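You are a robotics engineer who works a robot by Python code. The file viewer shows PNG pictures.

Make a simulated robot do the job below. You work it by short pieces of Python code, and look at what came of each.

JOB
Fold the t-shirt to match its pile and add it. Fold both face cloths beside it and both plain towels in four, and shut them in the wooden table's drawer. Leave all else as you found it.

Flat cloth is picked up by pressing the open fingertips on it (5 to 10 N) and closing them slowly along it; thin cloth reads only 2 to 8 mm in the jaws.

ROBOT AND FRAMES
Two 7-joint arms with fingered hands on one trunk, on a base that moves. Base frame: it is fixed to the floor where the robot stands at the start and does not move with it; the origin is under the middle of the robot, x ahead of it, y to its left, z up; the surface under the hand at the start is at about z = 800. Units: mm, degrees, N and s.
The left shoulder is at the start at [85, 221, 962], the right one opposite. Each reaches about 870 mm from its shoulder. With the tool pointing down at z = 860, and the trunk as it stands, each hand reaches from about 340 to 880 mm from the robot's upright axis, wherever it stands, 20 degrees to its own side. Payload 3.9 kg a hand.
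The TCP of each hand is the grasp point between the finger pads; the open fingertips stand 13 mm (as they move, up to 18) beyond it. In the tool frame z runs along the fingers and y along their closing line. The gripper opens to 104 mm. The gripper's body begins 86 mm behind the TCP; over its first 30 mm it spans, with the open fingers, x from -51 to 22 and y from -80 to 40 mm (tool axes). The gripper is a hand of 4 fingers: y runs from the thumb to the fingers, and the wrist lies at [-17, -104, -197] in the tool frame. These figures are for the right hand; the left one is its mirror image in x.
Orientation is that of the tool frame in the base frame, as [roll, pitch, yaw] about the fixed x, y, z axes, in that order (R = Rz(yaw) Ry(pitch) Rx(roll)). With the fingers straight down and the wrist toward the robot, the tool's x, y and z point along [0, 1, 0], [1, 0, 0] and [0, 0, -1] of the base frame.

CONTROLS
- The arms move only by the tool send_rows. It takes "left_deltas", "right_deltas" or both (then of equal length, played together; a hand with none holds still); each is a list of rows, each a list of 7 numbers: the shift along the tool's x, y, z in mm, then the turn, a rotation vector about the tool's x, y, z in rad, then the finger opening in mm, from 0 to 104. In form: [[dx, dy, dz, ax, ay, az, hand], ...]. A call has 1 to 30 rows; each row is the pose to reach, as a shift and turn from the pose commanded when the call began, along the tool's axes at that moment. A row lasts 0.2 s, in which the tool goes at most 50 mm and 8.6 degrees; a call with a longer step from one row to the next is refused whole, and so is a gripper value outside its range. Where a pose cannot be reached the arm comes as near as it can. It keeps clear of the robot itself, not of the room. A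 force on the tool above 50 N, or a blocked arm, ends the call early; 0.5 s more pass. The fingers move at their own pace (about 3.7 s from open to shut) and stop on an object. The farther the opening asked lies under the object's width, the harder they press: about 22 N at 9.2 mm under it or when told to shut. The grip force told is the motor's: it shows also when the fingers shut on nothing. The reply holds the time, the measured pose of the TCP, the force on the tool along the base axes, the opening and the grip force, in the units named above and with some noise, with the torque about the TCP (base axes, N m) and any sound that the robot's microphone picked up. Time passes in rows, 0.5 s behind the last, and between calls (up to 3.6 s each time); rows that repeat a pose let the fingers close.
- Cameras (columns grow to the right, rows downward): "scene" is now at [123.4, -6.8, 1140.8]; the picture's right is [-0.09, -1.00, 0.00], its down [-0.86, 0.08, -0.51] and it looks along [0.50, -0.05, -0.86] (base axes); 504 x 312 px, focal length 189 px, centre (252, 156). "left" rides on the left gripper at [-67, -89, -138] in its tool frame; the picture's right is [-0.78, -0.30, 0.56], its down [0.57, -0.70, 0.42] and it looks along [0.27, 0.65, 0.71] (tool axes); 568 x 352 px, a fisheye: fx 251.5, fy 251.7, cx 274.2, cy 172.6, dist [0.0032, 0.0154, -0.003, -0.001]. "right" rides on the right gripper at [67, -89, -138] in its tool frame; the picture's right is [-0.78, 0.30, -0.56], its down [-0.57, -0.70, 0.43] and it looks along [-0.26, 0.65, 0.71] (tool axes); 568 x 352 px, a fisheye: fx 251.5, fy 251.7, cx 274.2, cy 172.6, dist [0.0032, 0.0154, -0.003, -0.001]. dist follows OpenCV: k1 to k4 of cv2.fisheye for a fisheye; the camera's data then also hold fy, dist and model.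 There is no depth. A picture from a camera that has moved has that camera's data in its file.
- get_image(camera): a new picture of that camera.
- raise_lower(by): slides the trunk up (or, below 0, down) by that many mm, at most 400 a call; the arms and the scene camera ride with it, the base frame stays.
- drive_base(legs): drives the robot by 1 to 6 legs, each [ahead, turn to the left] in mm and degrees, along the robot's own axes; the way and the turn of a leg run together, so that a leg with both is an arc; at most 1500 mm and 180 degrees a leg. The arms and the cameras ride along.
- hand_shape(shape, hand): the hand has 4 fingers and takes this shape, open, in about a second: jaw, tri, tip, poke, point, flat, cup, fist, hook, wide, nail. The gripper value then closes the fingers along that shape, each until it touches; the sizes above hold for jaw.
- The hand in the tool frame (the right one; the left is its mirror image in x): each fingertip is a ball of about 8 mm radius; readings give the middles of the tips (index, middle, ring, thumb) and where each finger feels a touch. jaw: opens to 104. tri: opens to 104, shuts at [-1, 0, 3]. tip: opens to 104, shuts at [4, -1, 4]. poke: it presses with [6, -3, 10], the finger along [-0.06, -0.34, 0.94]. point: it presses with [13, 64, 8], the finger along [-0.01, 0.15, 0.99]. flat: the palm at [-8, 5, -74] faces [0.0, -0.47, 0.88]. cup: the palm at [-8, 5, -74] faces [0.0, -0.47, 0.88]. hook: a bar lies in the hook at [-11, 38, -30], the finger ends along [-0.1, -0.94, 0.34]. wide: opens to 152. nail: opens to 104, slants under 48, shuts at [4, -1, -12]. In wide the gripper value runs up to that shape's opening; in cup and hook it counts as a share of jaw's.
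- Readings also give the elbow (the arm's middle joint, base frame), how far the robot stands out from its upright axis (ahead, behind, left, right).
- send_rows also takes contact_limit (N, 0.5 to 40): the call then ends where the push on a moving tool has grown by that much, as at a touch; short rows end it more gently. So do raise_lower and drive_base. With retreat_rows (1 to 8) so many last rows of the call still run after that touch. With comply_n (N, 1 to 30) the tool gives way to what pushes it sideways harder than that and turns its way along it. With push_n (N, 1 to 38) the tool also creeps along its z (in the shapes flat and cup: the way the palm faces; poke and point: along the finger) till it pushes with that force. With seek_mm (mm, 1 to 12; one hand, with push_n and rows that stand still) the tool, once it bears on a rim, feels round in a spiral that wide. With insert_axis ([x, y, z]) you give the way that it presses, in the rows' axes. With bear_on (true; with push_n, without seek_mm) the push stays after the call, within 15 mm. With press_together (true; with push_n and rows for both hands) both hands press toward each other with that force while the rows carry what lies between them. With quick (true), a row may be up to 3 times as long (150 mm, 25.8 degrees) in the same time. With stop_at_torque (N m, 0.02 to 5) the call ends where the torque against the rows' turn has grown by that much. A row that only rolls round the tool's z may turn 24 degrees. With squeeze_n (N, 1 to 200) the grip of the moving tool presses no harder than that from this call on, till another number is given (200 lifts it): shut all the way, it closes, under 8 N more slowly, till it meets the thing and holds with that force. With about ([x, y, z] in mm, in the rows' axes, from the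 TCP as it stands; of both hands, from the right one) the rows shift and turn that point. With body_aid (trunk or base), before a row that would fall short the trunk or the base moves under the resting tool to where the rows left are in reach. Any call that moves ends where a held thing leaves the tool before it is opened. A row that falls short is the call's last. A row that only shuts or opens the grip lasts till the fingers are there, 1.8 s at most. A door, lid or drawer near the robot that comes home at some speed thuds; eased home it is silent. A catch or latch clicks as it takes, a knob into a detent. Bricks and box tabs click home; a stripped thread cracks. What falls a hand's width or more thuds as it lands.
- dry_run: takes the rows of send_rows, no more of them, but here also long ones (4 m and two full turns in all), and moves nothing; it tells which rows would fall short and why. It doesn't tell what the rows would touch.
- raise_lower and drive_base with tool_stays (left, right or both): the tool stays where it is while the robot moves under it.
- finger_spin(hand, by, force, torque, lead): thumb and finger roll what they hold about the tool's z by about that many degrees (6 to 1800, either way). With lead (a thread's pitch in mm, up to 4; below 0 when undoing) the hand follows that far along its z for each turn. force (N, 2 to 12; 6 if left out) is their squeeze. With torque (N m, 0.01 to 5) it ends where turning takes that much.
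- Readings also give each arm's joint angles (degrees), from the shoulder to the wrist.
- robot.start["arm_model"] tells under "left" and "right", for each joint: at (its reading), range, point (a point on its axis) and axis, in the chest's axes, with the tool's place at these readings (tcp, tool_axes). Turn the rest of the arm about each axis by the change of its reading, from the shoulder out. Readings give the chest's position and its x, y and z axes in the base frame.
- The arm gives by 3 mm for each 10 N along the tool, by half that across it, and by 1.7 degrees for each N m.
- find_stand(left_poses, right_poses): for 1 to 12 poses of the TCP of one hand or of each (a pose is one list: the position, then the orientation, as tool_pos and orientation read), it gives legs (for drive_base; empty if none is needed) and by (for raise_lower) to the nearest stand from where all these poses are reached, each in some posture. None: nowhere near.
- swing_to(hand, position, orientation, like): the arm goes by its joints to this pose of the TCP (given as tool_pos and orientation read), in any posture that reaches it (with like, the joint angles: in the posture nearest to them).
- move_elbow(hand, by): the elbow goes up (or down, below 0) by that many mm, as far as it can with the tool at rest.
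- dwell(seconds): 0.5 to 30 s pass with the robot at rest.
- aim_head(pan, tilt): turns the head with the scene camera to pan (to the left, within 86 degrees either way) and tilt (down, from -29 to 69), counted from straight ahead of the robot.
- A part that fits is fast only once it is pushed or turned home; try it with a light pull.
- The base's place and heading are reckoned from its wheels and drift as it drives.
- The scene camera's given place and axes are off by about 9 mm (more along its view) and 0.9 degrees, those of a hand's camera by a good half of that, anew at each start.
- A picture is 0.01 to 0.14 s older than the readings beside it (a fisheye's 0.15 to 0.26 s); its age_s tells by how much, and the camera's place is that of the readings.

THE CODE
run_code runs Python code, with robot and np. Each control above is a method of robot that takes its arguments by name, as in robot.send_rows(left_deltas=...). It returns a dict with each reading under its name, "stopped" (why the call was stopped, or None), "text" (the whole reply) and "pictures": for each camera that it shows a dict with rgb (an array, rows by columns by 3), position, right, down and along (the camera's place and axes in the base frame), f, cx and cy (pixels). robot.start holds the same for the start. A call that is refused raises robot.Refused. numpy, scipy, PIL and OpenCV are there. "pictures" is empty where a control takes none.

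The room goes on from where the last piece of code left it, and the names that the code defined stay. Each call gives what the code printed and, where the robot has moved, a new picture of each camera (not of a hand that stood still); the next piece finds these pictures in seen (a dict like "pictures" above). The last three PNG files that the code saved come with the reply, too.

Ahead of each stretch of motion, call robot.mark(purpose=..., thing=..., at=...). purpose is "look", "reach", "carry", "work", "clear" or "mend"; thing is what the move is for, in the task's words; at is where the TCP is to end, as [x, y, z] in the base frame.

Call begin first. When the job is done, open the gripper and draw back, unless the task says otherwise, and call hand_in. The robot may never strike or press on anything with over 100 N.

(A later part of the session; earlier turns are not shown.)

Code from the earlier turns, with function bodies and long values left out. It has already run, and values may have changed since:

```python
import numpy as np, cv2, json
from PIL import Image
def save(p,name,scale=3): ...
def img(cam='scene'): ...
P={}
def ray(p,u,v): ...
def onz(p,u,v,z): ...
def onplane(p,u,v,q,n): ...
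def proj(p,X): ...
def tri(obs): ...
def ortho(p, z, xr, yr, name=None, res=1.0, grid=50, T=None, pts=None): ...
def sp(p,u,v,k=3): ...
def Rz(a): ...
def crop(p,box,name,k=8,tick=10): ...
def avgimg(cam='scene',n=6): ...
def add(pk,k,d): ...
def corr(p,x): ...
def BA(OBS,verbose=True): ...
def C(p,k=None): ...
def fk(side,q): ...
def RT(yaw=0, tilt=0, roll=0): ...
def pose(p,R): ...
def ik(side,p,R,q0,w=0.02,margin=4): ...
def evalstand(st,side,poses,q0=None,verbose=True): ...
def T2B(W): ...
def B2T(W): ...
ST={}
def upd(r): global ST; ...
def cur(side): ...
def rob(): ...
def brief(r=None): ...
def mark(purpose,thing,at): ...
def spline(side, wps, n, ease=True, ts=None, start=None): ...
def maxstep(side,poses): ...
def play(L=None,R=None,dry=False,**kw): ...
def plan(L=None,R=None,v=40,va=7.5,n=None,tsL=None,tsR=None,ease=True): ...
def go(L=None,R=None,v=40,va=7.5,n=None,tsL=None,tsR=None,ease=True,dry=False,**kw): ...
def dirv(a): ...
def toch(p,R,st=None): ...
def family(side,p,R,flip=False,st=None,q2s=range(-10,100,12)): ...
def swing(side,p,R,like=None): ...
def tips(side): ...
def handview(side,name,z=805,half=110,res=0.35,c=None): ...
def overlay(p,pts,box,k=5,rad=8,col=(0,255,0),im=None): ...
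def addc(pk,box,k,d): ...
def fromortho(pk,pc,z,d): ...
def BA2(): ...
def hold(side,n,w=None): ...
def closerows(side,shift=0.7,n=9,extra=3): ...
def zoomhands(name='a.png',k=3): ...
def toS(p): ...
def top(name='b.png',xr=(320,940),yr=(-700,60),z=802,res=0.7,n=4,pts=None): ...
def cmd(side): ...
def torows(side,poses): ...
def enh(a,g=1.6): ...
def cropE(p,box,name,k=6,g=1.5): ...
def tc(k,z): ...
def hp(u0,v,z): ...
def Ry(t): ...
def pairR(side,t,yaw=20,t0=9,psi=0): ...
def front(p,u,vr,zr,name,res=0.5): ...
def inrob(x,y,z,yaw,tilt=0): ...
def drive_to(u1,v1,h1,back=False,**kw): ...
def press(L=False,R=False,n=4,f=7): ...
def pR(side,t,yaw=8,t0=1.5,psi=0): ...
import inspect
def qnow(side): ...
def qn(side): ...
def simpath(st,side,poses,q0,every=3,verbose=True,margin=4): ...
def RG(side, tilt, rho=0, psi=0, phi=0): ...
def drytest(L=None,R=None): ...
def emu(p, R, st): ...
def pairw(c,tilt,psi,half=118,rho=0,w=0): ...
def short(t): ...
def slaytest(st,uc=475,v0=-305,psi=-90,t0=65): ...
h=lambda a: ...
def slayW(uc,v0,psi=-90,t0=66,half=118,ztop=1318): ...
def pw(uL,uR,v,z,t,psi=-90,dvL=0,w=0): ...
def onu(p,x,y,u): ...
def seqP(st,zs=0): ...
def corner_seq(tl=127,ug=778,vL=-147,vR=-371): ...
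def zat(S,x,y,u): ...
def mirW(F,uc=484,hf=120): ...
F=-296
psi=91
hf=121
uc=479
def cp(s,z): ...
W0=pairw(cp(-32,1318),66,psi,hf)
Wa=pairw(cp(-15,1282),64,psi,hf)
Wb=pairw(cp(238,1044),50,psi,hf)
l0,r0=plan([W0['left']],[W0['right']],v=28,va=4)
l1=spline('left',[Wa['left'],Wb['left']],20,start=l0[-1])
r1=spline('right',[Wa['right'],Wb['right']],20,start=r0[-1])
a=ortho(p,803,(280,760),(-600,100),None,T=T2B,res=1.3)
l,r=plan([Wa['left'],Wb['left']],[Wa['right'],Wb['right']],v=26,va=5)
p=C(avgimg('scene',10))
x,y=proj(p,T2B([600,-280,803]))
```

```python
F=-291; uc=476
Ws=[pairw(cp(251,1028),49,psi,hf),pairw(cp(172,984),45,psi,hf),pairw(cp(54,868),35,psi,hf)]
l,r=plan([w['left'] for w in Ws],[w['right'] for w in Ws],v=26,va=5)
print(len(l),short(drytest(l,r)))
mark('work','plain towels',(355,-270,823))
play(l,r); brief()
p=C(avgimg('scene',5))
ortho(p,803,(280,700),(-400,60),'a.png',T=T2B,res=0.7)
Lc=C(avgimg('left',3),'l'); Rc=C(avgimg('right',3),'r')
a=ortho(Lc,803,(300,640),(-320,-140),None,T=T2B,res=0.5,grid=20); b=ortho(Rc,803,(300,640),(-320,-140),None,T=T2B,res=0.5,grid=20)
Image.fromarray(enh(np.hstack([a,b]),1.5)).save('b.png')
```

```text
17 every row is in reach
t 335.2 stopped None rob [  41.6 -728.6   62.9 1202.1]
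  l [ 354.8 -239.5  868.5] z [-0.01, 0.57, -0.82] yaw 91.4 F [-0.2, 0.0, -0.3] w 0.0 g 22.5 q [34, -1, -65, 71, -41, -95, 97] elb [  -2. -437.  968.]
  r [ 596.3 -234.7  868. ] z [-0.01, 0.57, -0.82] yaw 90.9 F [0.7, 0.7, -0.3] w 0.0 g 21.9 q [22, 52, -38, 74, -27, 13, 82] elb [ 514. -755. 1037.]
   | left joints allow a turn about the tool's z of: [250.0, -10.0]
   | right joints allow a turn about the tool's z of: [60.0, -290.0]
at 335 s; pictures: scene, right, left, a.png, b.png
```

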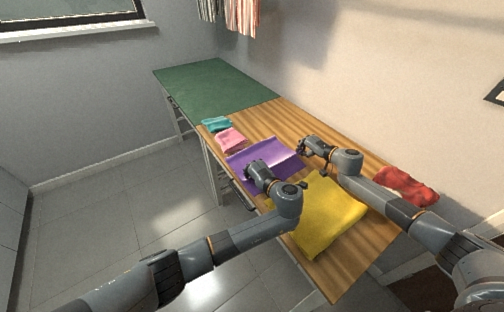

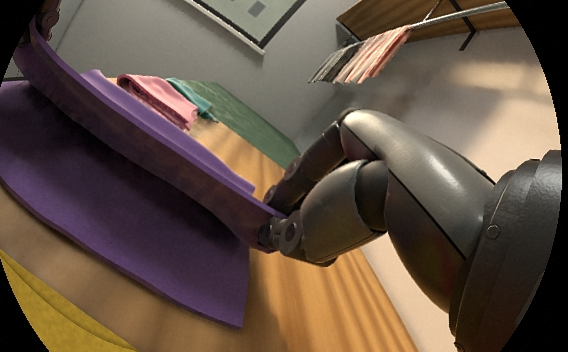

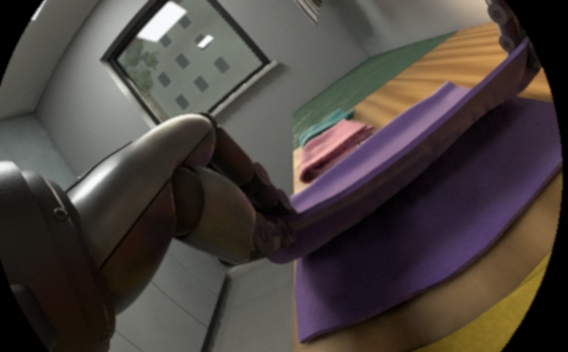

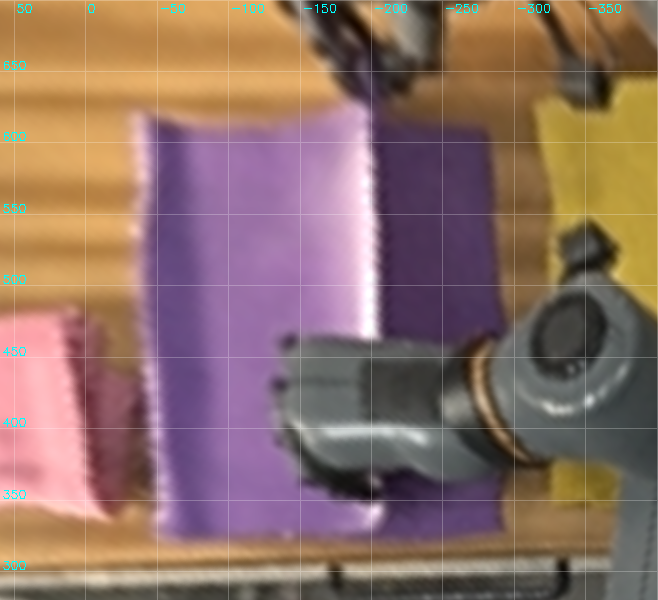

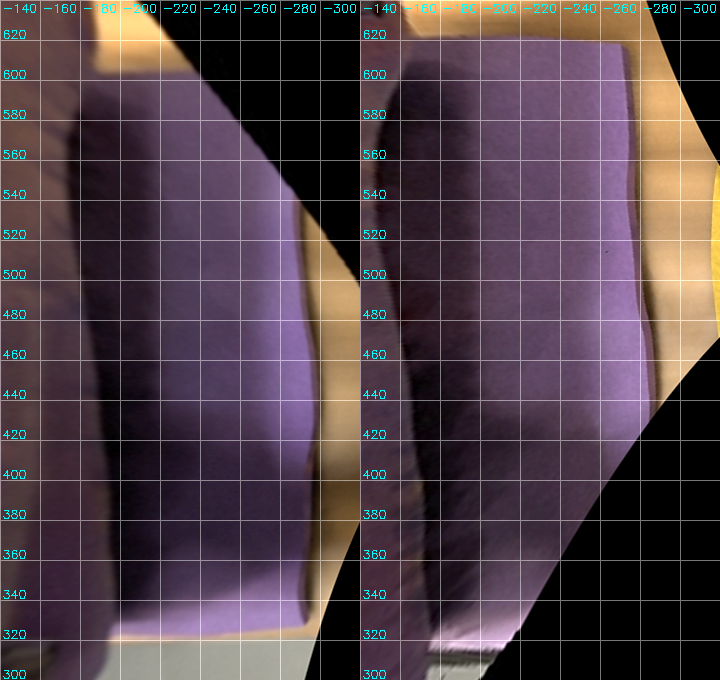

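```python
mark('work','plain towels',(352,-272,823))
RL,RR=RG('left',33,0,psi),RG('right',33,0,psi)
L=[([352,-272,823],RL,0)]; R=[([595,-259,825],RR,0)]
l,r=plan(L,R,v=16,va=5)
L2=[([352,-279,829],RL,17),([352,-296,838],RL,22)]; R2=[([595,-266,831],RR,17),([595,-283,840],RR,22)]
l+=spline('left',L2,7,False,[.6,1],start=l[-1]); r+=spline('right',R2,7,False,[.6,1],start=r[-1])
print(len(l),short(drytest(l,r)))
play(l,r); brief()
Lc=C(avgimg('left',3),'l'); Rc=C(avgimg('right',3),'r')
a=ortho(Lc,806,(300,640),(-320,-140),None,T=T2B,res=0.5,grid=20); b=ortho(Rc,806,(300,640),(-320,-140),None,T=T2B,res=0.5,grid=20)
Image.fromarray(enh(np.hstack([a,b]),1.5)).save('b.png')
```

```text
12 every row is in reach
t 338.7 stopped None rob [  41.6 -728.6   62.9 1202.8]
  l [ 351.9 -295.8  837.8] z [-0.01, 0.55, -0.84] yaw 90.9 F [-0.3, 0.0, -0.3] w 22.2 g 0.1 q [34, -2, -75, 72, -35, -102, 104] elb [  -2. -441.  967.]
  r [ 594.7 -283.2  840.1] z [-0.0, 0.54, -0.84] yaw 91.1 F [1.2, 0.5, -0.5] w 22.2 g 0.1 q [13, 54, -34, 79, -28, 13, 80] elb [ 508. -795. 1033.]
   | left joints allow a turn about the tool's z of: [240.0, -10.0]
   | right joints allow a turn about the tool's z of: [60.0, -290.0]
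at 339 s; pictures: scene, right, left, b.png
```

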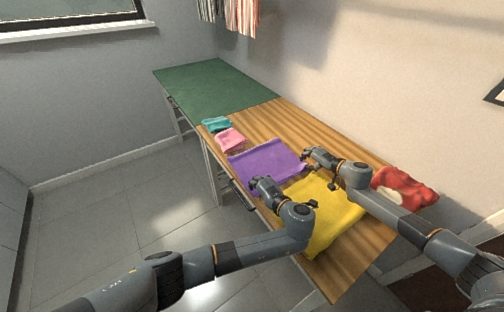

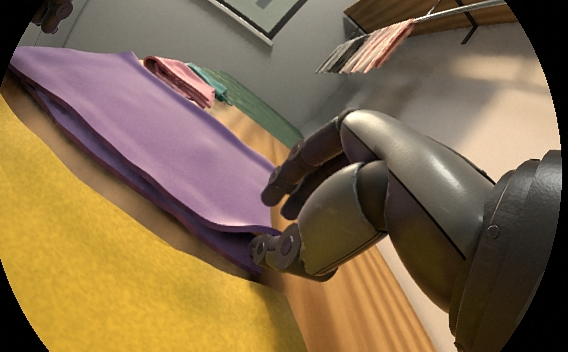

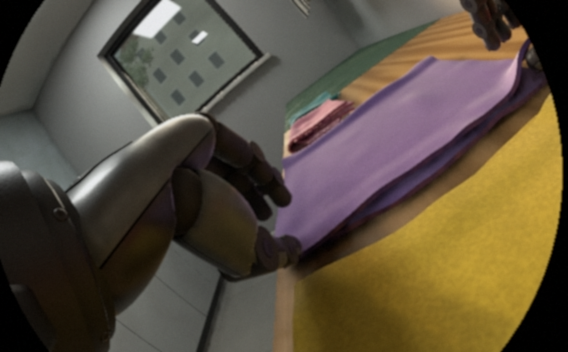

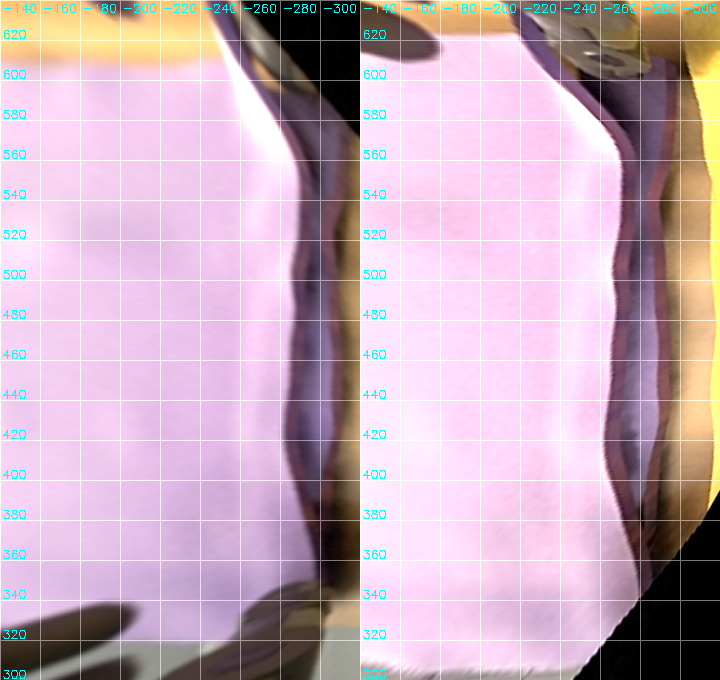

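```python
mark('clear','plain towels',(352,-345,900))
L=[([352,-320,846],RL,24),([352,-345,900],RL,30)]; R=[([595,-307,846],RR,24),([595,-332,900],RR,30)]
l,r=plan(L,R,v=22); print(len(l),short(drytest(l,r)))
play(l,r); brief()
p=C(avgimg('scene',5))
ortho(p,806,(280,700),(-620,260),'a.png',T=T2B,res=0.8)
Image.fromarray(enh(P['r10']['rgb'],1.6)).resize((1136,704),Image.LANCZOS).save('b.png')
print({k:(np.round(v,2) if k in('position','along') else None) for k,v in P['r10'].items() if k!='rgb'})
```

```text
5 every row is in reach
t 340.0 stopped None rob [  41.6 -728.6   62.9 1202.5]
  l [ 350.7 -345.1  900.2] z [-0.01, 0.54, -0.84] yaw 91.0 F [-0.2, 0.2, -0.3] w 30.3 g 0.0 q [40, -2, -79, 83, -29, -115, 101] elb [  12. -426.  982.]
  r [ 595.1 -331.9  900.6] z [-0.01, 0.55, -0.84] yaw 91.0 F [1.0, 0.7, -0.3] w 28.9 g 0.1 q [4, 67, -28, 94, -26, 12, 86] elb [ 523. -851. 1081.]
   | left joints allow a turn about the tool's z of: [270.0, 0.0]
   | right joints allow a turn about the tool's z of: [60.0, -300.0]
{'position': array([ 352.6,  144.6, 1009.9]), 'right': None, 'down': None, 'along': array([ 0. ,  0.7, -0.7]), 'f': None, 'cx': None, 'cy': None, 'fy': None, 'dist': None, 'model': None, 'age_s': None}
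at 340 s; pictures: scene, right, left, a.png, b.png
```

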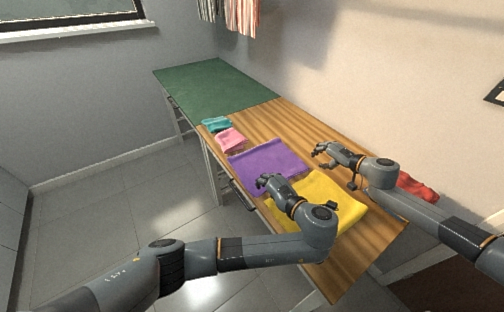

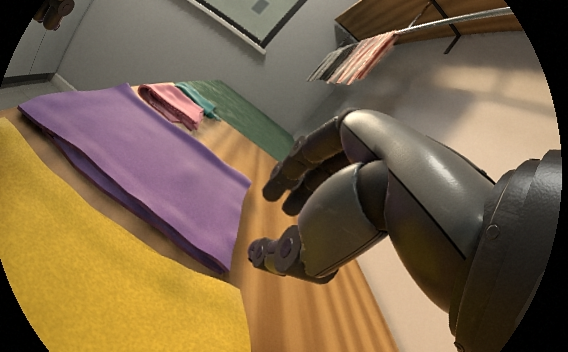

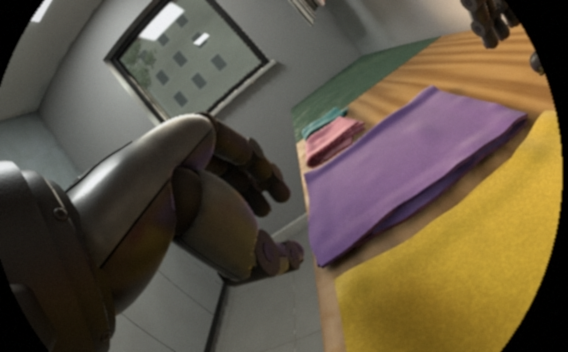

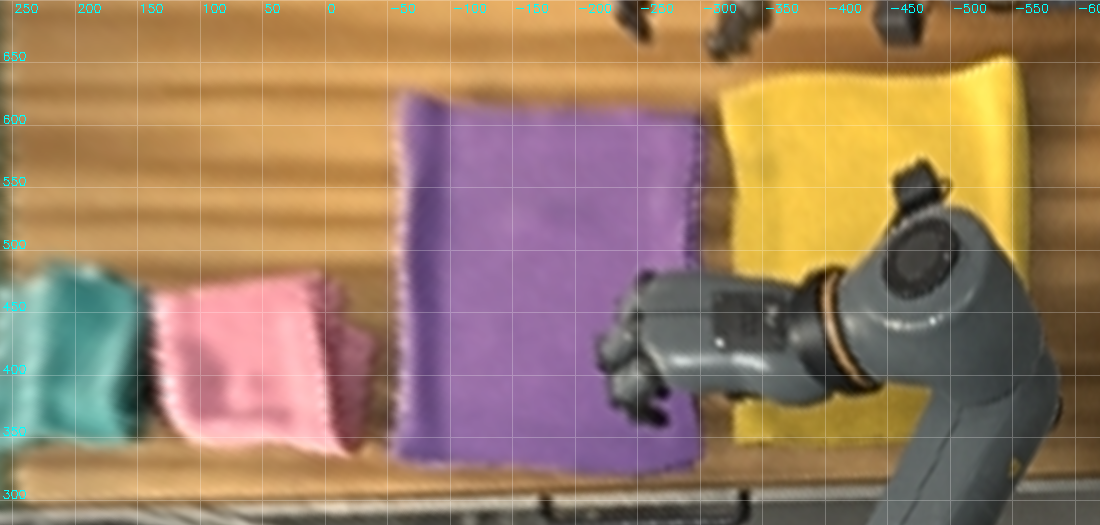

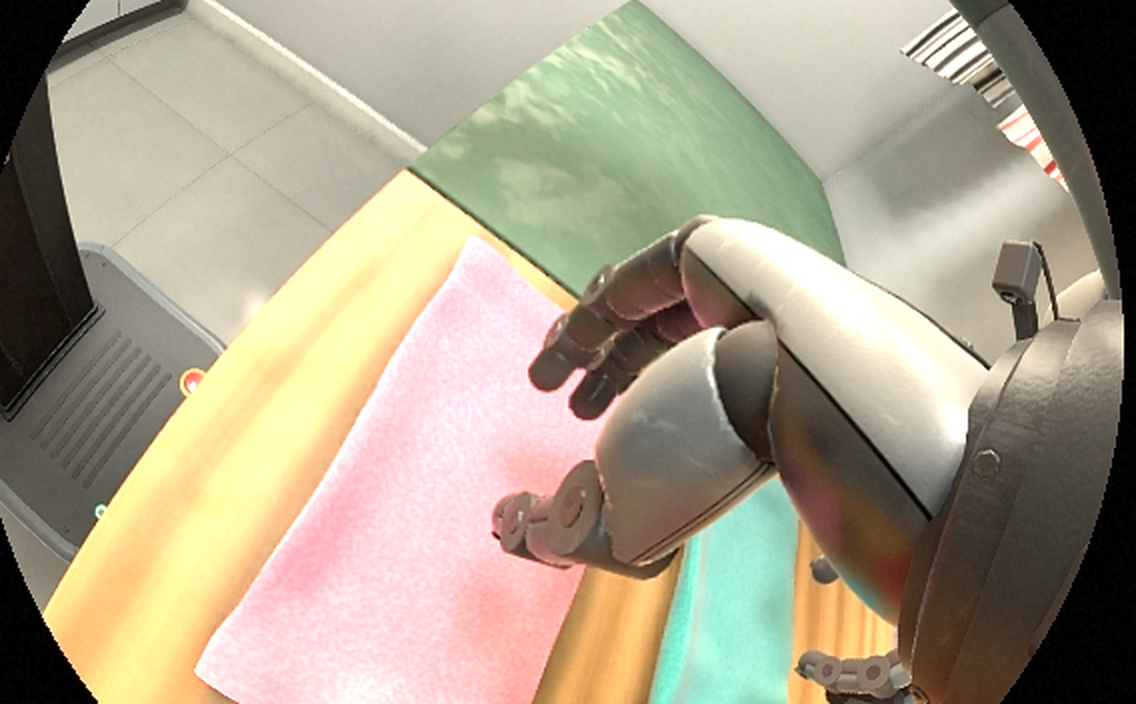

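```python
p=C(P['r10'],'r')
for z in (150,200,250,300,350):
    print(z,[ (B2T(onplane(p,x/2,y/2,[0,0,z],[0,0,1]))-[22,109,0]).round()[:2].tolist() for x,y in ((97,310),(8,415),(192,380),(101,511),(95,244),(66,560))])
```

```text
150 [[-113.0, 140.0], [-109.0, -102.0], [115.0, 157.0], [122.0, -113.0], [-223.0, 232.0], [116.0, -211.0]]
200 [[-85.0, 127.0], [-81.0, -102.0], [130.0, 142.0], [136.0, -112.0], [-189.0, 213.0], [130.0, -204.0]]
250 [[-57.0, 113.0], [-53.0, -101.0], [144.0, 127.0], [150.0, -111.0], [-155.0, 194.0], [145.0, -197.0]]
300 [[-29.0, 100.0], [-26.0, -101.0], [159.0, 113.0], [164.0, -109.0], [-120.0, 175.0], [160.0, -191.0]]
350 [[-1.0, 86.0], [2.0, -100.0], [173.0, 98.0], [178.0, -108.0], [-86.0, 156.0], [174.0, -184.0]]
at 340 s; pictures: none, as the robot has not moved
```

```python
pL,RL=inrob(500,190,960,-8,8); pRr,RR=inrob(420,-190,900,15,45)
l,r=plan([(pL,RL,40)],[(pRr,RR,44)],v=38,va=7); t=short(drytest(l,r)); print(len(l),t)
assert 'every row' in t
mark('reach',"wooden table's drawer",(315,-260,728))
play(l,r)
drive_to(-170,-118,1.5)
upd(robot.aim_head(pan=-5,tilt=55))
brief()
p=C(avgimg('scene',6)); P['d0']=p
ortho(p,800,(250,960),(-720,300),'a.png',T=T2B,res=0.95)
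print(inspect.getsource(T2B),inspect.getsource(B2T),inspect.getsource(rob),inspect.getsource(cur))
```

```text
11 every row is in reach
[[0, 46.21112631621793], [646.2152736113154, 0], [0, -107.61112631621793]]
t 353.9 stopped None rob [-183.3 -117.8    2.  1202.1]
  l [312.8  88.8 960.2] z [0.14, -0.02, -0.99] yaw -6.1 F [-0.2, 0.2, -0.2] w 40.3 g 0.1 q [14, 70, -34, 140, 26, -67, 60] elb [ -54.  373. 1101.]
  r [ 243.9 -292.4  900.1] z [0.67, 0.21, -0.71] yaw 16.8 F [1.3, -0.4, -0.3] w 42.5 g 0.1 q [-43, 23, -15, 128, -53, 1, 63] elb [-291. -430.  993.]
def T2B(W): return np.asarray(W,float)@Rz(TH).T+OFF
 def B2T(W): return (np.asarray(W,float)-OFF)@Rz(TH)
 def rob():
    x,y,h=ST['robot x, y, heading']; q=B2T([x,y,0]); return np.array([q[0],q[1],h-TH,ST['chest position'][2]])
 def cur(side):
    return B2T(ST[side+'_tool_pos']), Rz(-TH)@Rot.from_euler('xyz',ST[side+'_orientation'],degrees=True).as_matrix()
at 354 s; pictures: scene, right, left, a.png
```

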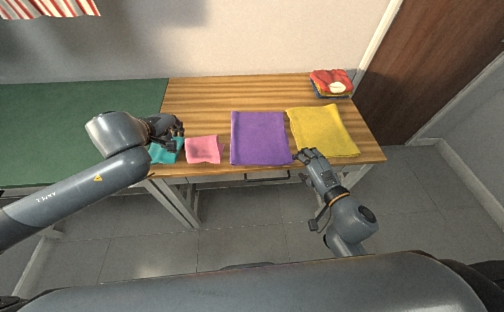

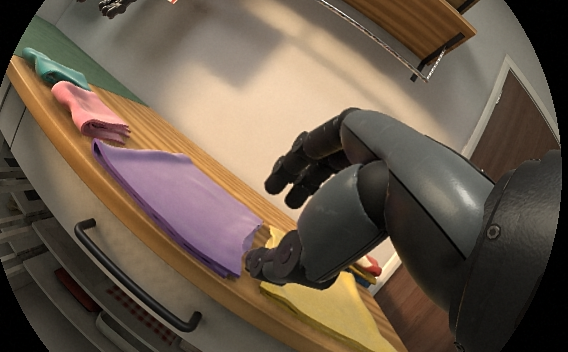

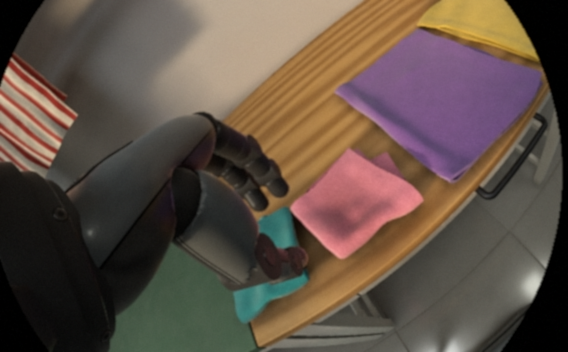

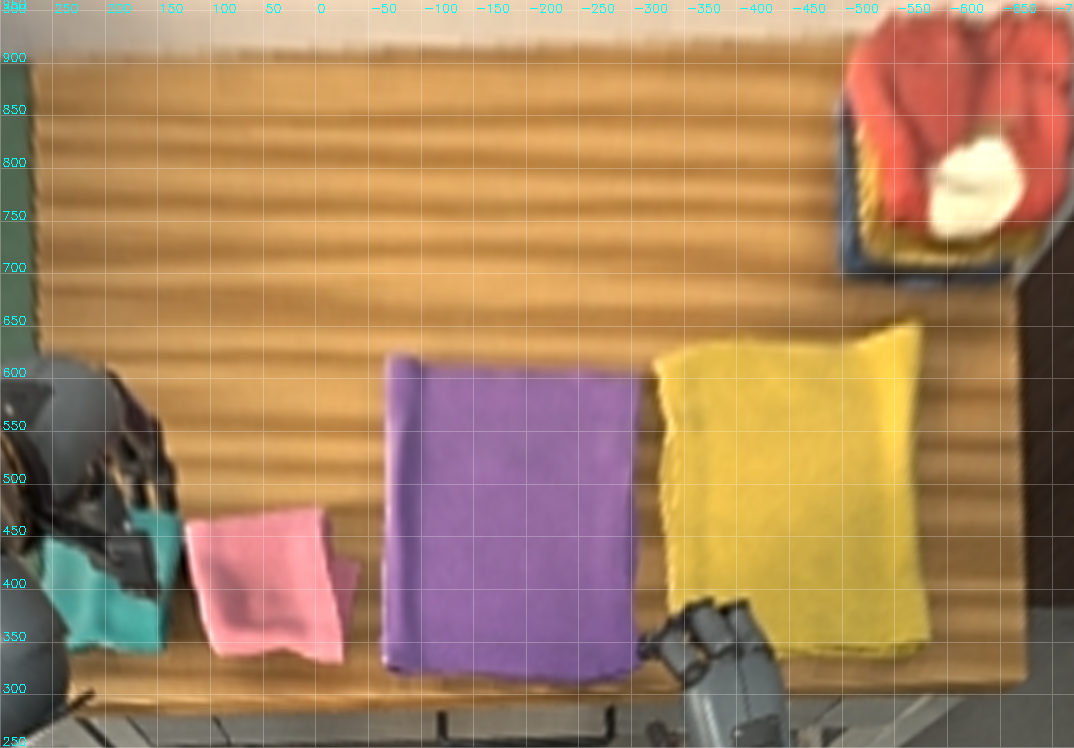

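```python
OFF=Rz(20.5)@np.array([-29,-8.6,0]); TH=22.3
print(rob())
S=C(avgimg('scene',6)); Lc=C(avgimg('left',4),'l'); Rc=C(avgimg('right',4),'r'); P['dS'],P['dL'],P['dR']=S,Lc,Rc
cropE(S,(230,160,310,195),'a.png',12,1.4); cropE(Rc,(50,200,220,345),'b.png',6,1.8); cropE(Lc,(460,100,560,210),'c.png',7,1.6)
```

```text
[-157.6 -104.3    0.2 1202.1]
at 354 s; pictures: a.png, b.png, c.png
```

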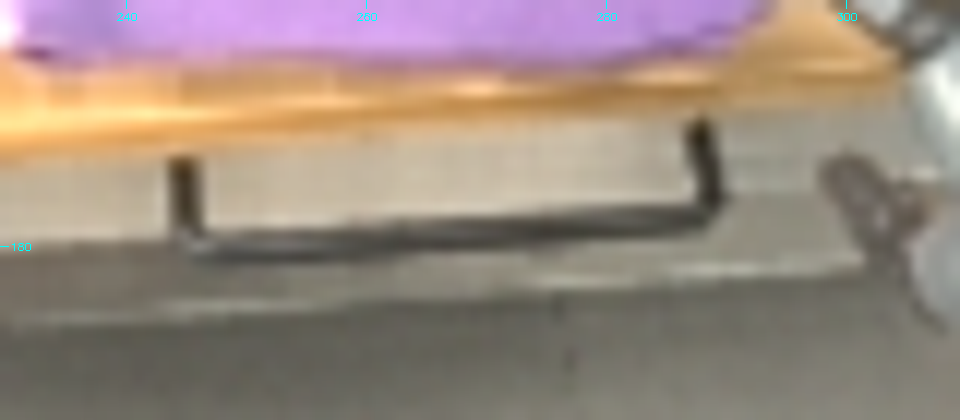

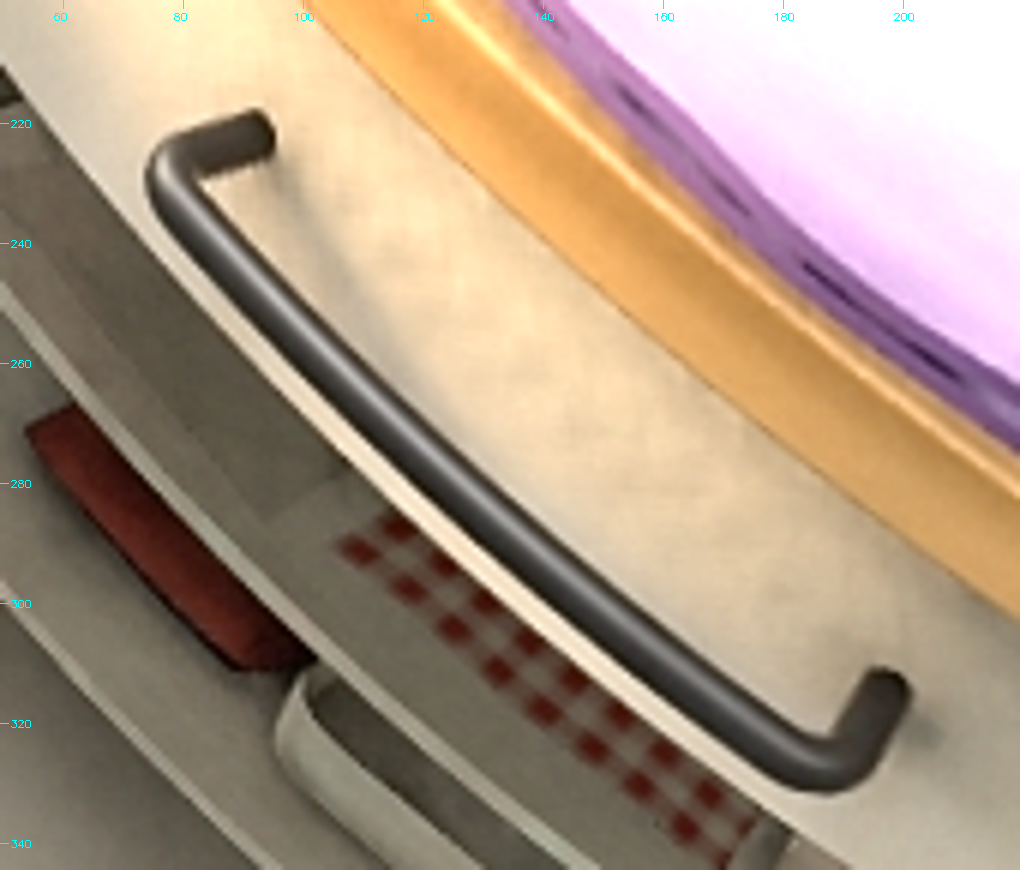

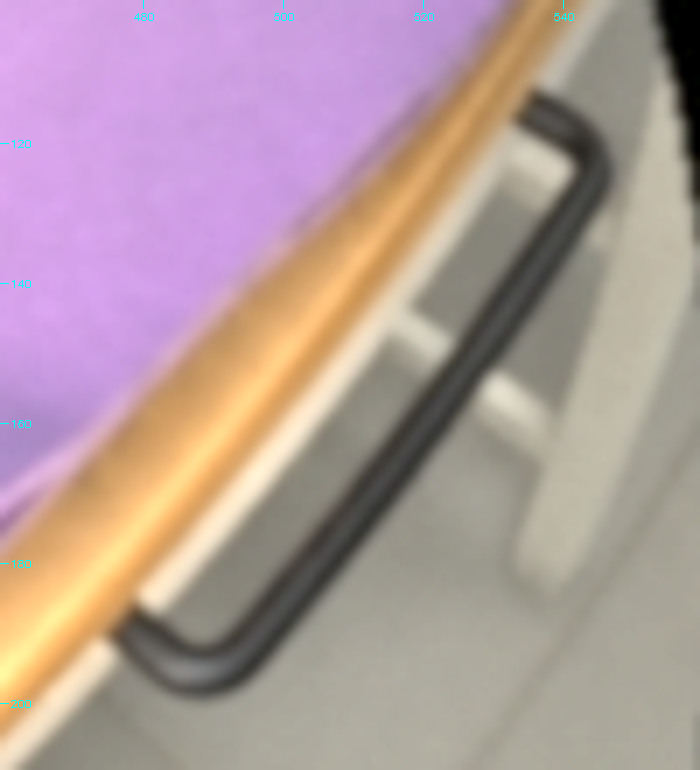

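```python
for nm,o in (('Lbend',[(S,245.5,180.2),(Rc,77.5,227.5),(Lc,488,195.5)]),('Rbend',[(S,288.6,177),(Rc,187.5,327),(Lc,544,123)])):
    for sel in ((0,1,2),(0,1),(1,2)):
        X,e=tri([o[i] for i in sel]); print(nm,sel,B2T(X).round(1),e)
for z in (720,725,730,735):
    print(z,[B2T(onplane(Rc,x,y,[0,0,z],[0,0,1])).round().tolist() for x,y in ((77.5,227.5),(125,282),(187.5,327),(92,222),(197,315))])
```

```text
Lbend (0, 1, 2) [ 321.6 -122.1  725.9] [3.6, 3.8, 1.8]
Lbend (0, 1) [ 317.9 -124.3  730.9] [3.1, 3.1]
Lbend (1, 2) [ 323.5 -121.5  726.6] [2.3, 2.3]
Rbend (0, 1, 2) [ 320.6 -297.9  724.6] [2.9, 4.6, 3.8]
Rbend (0, 1) [ 310.8 -296.4  739. ] [1.1, 1.1]
Rbend (1, 2) [ 321.8 -296.7  725.2] [3.9, 3.9]
720 [[333.0, -117.0, 720.0], [325.0, -211.0, 720.0], [332.0, -300.0, 720.0], [364.0, -116.0, 720.0], [362.0, -303.0, 720.0]]
725 [[328.0, -121.0, 725.0], [320.0, -213.0, 725.0], [327.0, -299.0, 725.0], [358.0, -120.0, 725.0], [356.0, -302.0, 725.0]]
730 [[323.0, -124.0, 730.0], [315.0, -214.0, 730.0], [321.0, -299.0, 730.0], [352.0, -123.0, 730.0], [350.0, -301.0, 730.0]]
735 [[317.0, -128.0, 735.0], [310.0, -215.0, 735.0], [316.0, -298.0, 735.0], [346.0, -127.0, 735.0], [344.0, -301.0, 735.0]]
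at 354 s; pictures: none, as the robot has not moved
```

```python
def hseq(D,dz=0,t0=74,t1=74,rho=15,vh=-245):
    R0=RG('right',t0,rho); g=np.array([317,vh,728.+dz])+6*R0[:,2]
    return spline('right',[(g-70*R0[:,2],R0,32),(g,R0,32),(g+[-D,0,0],RG('right',t1,rho),0)],30,False,[.3,.4,1])
for D,dz,t1 in ((330,0,74),(330,0,55),(330,80,74),(330,120,74)):
    print(D,dz,t1,short(drytest(None,hseq(D,dz,74,t1))))
```

```text
330 0 74 every row is in reach
330 0 55 right hand would fall short: row 30 (row 30: the arm would meet the robot's body; short by 5.0 mm and 0.0 degrees; no clear posture reaches the last p
330 80 74 every row is in reach
330 120 74 every row is in reach
at 354 s; pictures: scene
```

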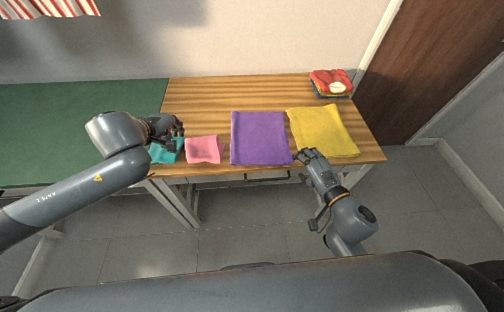

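```python
RH=RG('right',74,15); gH=np.array([317,-245,728.])+6*RH[:,2]
mark('reach',"wooden table's drawer",gH)
go(None,[([255,-268,800],RG('right',66,15),34),(gH-50*RH[:,2],RH,32)],v=36,va=7)
brief()
R2=C(avgimg('right',3),'r'); P['dR2']=R2
def drawpts(p,pts,name,k=2,g=1.6):
    im=Image.fromarray(enh(p['rgb'],g)); im=im.resize((im.width*k,im.height*k),Image.LANCZOS)
    from PIL import ImageDraw
    d=ImageDraw.Draw(im)
    for X in pts:
        x,y=proj(p,T2B(X)); x=(x+.5)*k; y=(y+.5)*k; d.ellipse([x-2,y-2,x+2,y+2],fill=(0,255,0))
    im.save(name)
drawpts(R2,[[317,v,728] for v in range(-290,-120,20)]+[[328,v,800] for v in range(-290,-60,20)],'a.png')
```

```text
t 356.5 stopped None rob [-157.7 -104.2    0.2 1201.8]
  l [345.   85.4 960.1] z [0.14, -0.02, -0.99] yaw -7.9 F [-0.1, 0.3, 0.0] w 40.3 g 0.1 q [15, 70, -34, 139, 26, -67, 60] elb [ -12.  381. 1100.]
  r [ 276.5 -256.9  739.6] z [0.93, 0.25, -0.26] yaw -0.2 F [1.5, 0.0, -0.5] w 33.7 g 0.0 q [-22, 13, -30, 78, 14, 60, -7] elb [-179. -372.  929.]
   | right joints allow a turn about the tool's z of: [50.0, -140.0]
at 356 s; pictures: scene, right, a.png
```

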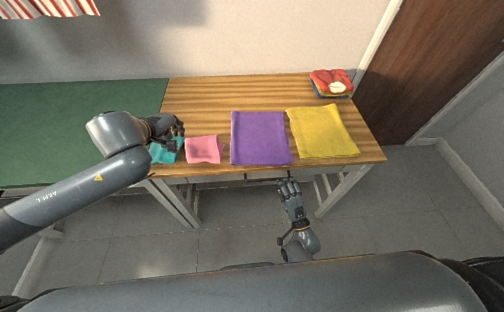

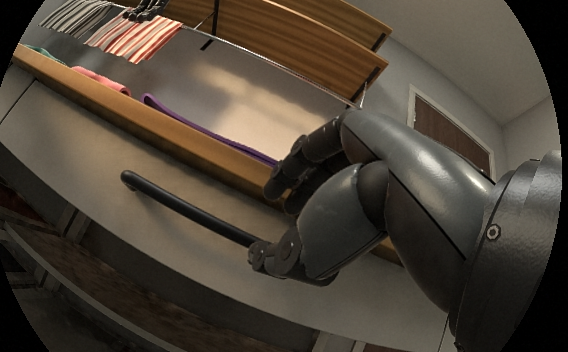

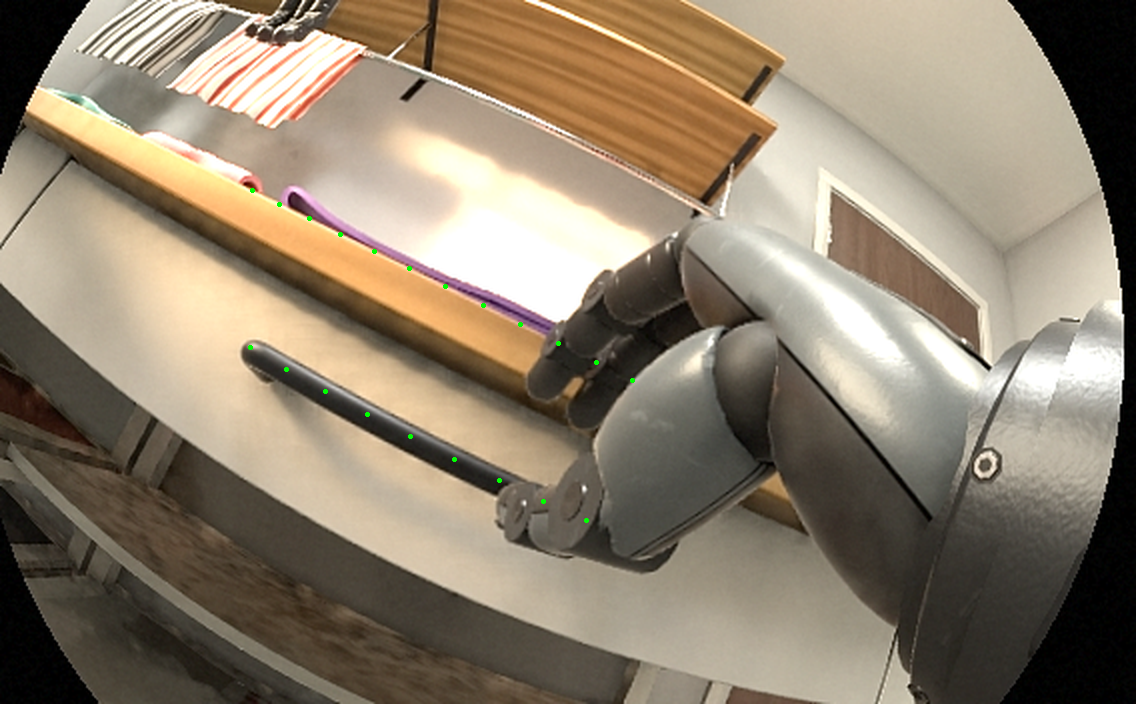

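```python
gH=np.array([316,-245,730.])+7*RH[:,2]
go(None,[(gH,RH,32)],v=14,contact_limit=7)
if not ST['stopped']: play(None,hold('right',2,0))
brief(); print(ST['right_fingertips'], [l for l in ST['text'].split('\n') if 'touch' in l])
cropE(C(avgimg('right',3),'r'),(180,120,380,300),'a.png',4,1.8)
```

```text
t 361.1 stopped None rob [-157.6 -104.3    0.2 1202.1]
  l [346.   86.3 959.7] z [0.14, -0.02, -0.99] yaw -7.9 F [-0.2, 0.3, -0.2] w 40.3 g 0.1 q [14, 70, -34, 140, 26, -67, 60] elb [ -12.  383. 1101.]
  r [ 323.9 -243.   725.5] z [0.93, 0.26, -0.27] yaw -0.2 F [4.1, 1.9, -1.3] w 1.1 g 22.3 q [-13, 12, -32, 71, 20, 59, -9] elb [-131. -370.  918.]
   | left_mean force: [-0.07, 0.17, -0.1]
   | right_mean force: [1.55, -0.17, -0.99]
   | right_touch: [[8.8, 3.0, -1.6], [-8.9, 0.2, -4.1], -, [0.1, -6.4, -4.6]]
   | right joints allow a turn about the tool's z of: [60.0, -340.0]
[[6.9, 6.2, 3.2], [-11.2, 0.0, 2.5], [-29.2, 1.9, -0.6], [0.9, -10.3, 1.9]] ['right_touch: [[8.8, 3.0, -1.6], [-8.9, 0.2, -4.1], -, [0.1, -6.4, -4.6]]']
at 361 s; pictures: scene, right, a.png
```

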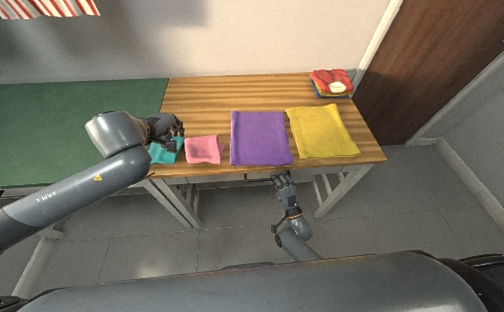

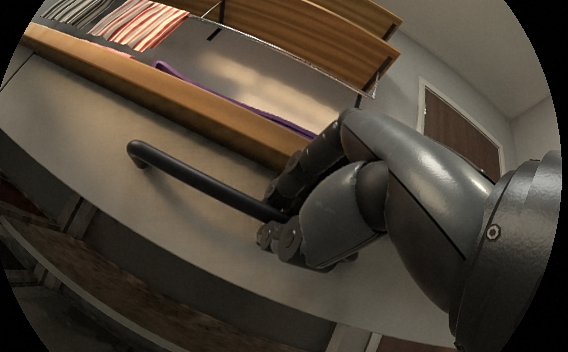

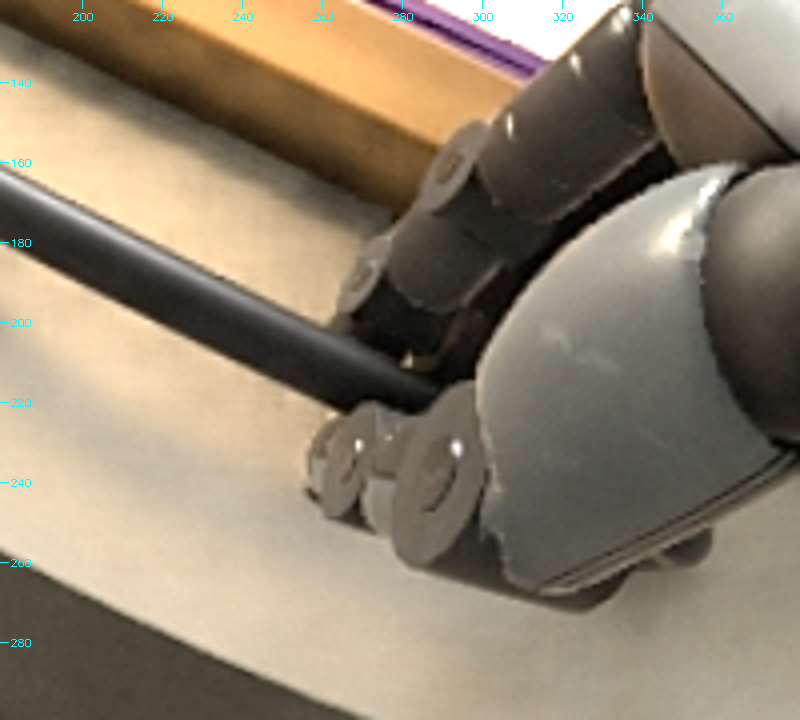

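```python
p0,R0=cur('right')
mark('work',"wooden table's drawer",p0+[-300,0,0])
go(None,[(p0+[-200,0,1],R0,0)],v=20,comply_n=10)
brief(); print([l for l in ST['text'].split('\n') if 'touch' in l or 'sound' in l])
p=C(avgimg('scene',4)); Image.fromarray(enh(p['rgb'],1.3)).resize((1008,624),Image.LANCZOS).save('a.png')
```

```text
t 364.4 stopped None rob [-157.6 -104.3    0.2 1202.2]
  l [345.9  85.9 960. ] z [0.14, -0.02, -0.99] yaw -7.9 F [0.0, 0.1, -0.3] w 40.3 g 0.0 q [15, 70, -34, 139, 26, -67, 60] elb [ -12.  381. 1100.]
  r [ 123.6 -241.9  724.7] z [0.93, 0.26, -0.27] yaw 0.3 F [2.7, 4.4, -4.9] w 0.7 g 21.7 q [-38, 17, -38, 81, 13, 73, -12] elb [-260. -381.  970.]
   | right_touch: [[8.6, 3.5, -2.4], [-9.1, 0.0, -3.7], -, [1.0, -7.0, -5.6]]
   | right joints allow a turn about the tool's z of: [50.0, -310.0]
['right_touch: [[8.6, 3.5, -2.4], [-9.1, 0.0, -3.7], -, [1.0, -7.0, -5.6]]']
at 364 s; pictures: scene, right, a.png
```

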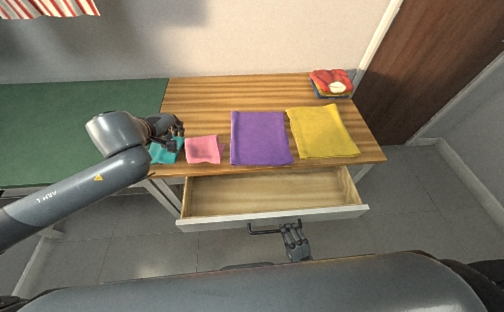

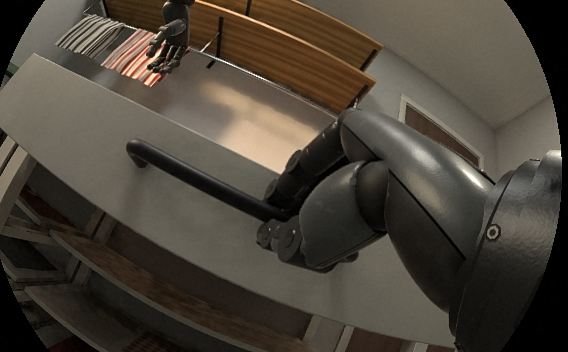

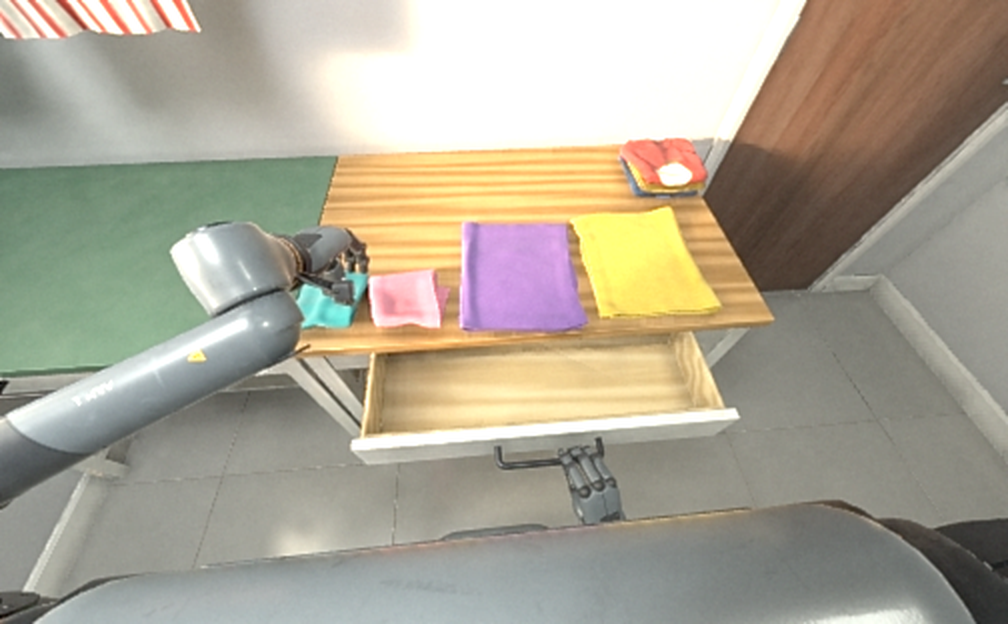

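```python
S=C(avgimg('scene',8)); Lc=C(avgimg('left',4),'l'); P['eS'],P['eL']=S,Lc
cropE(S,(165,155,285,240),'a.png',8,1.0); cropE(S,(270,150,390,235),'b.png',8,1.0)
Image.fromarray(enh(Lc['rgb'],1.4)).resize((1136,704),Image.LANCZOS).save('c.png')
```

```text
at 364 s; pictures: a.png, b.png, c.png
```

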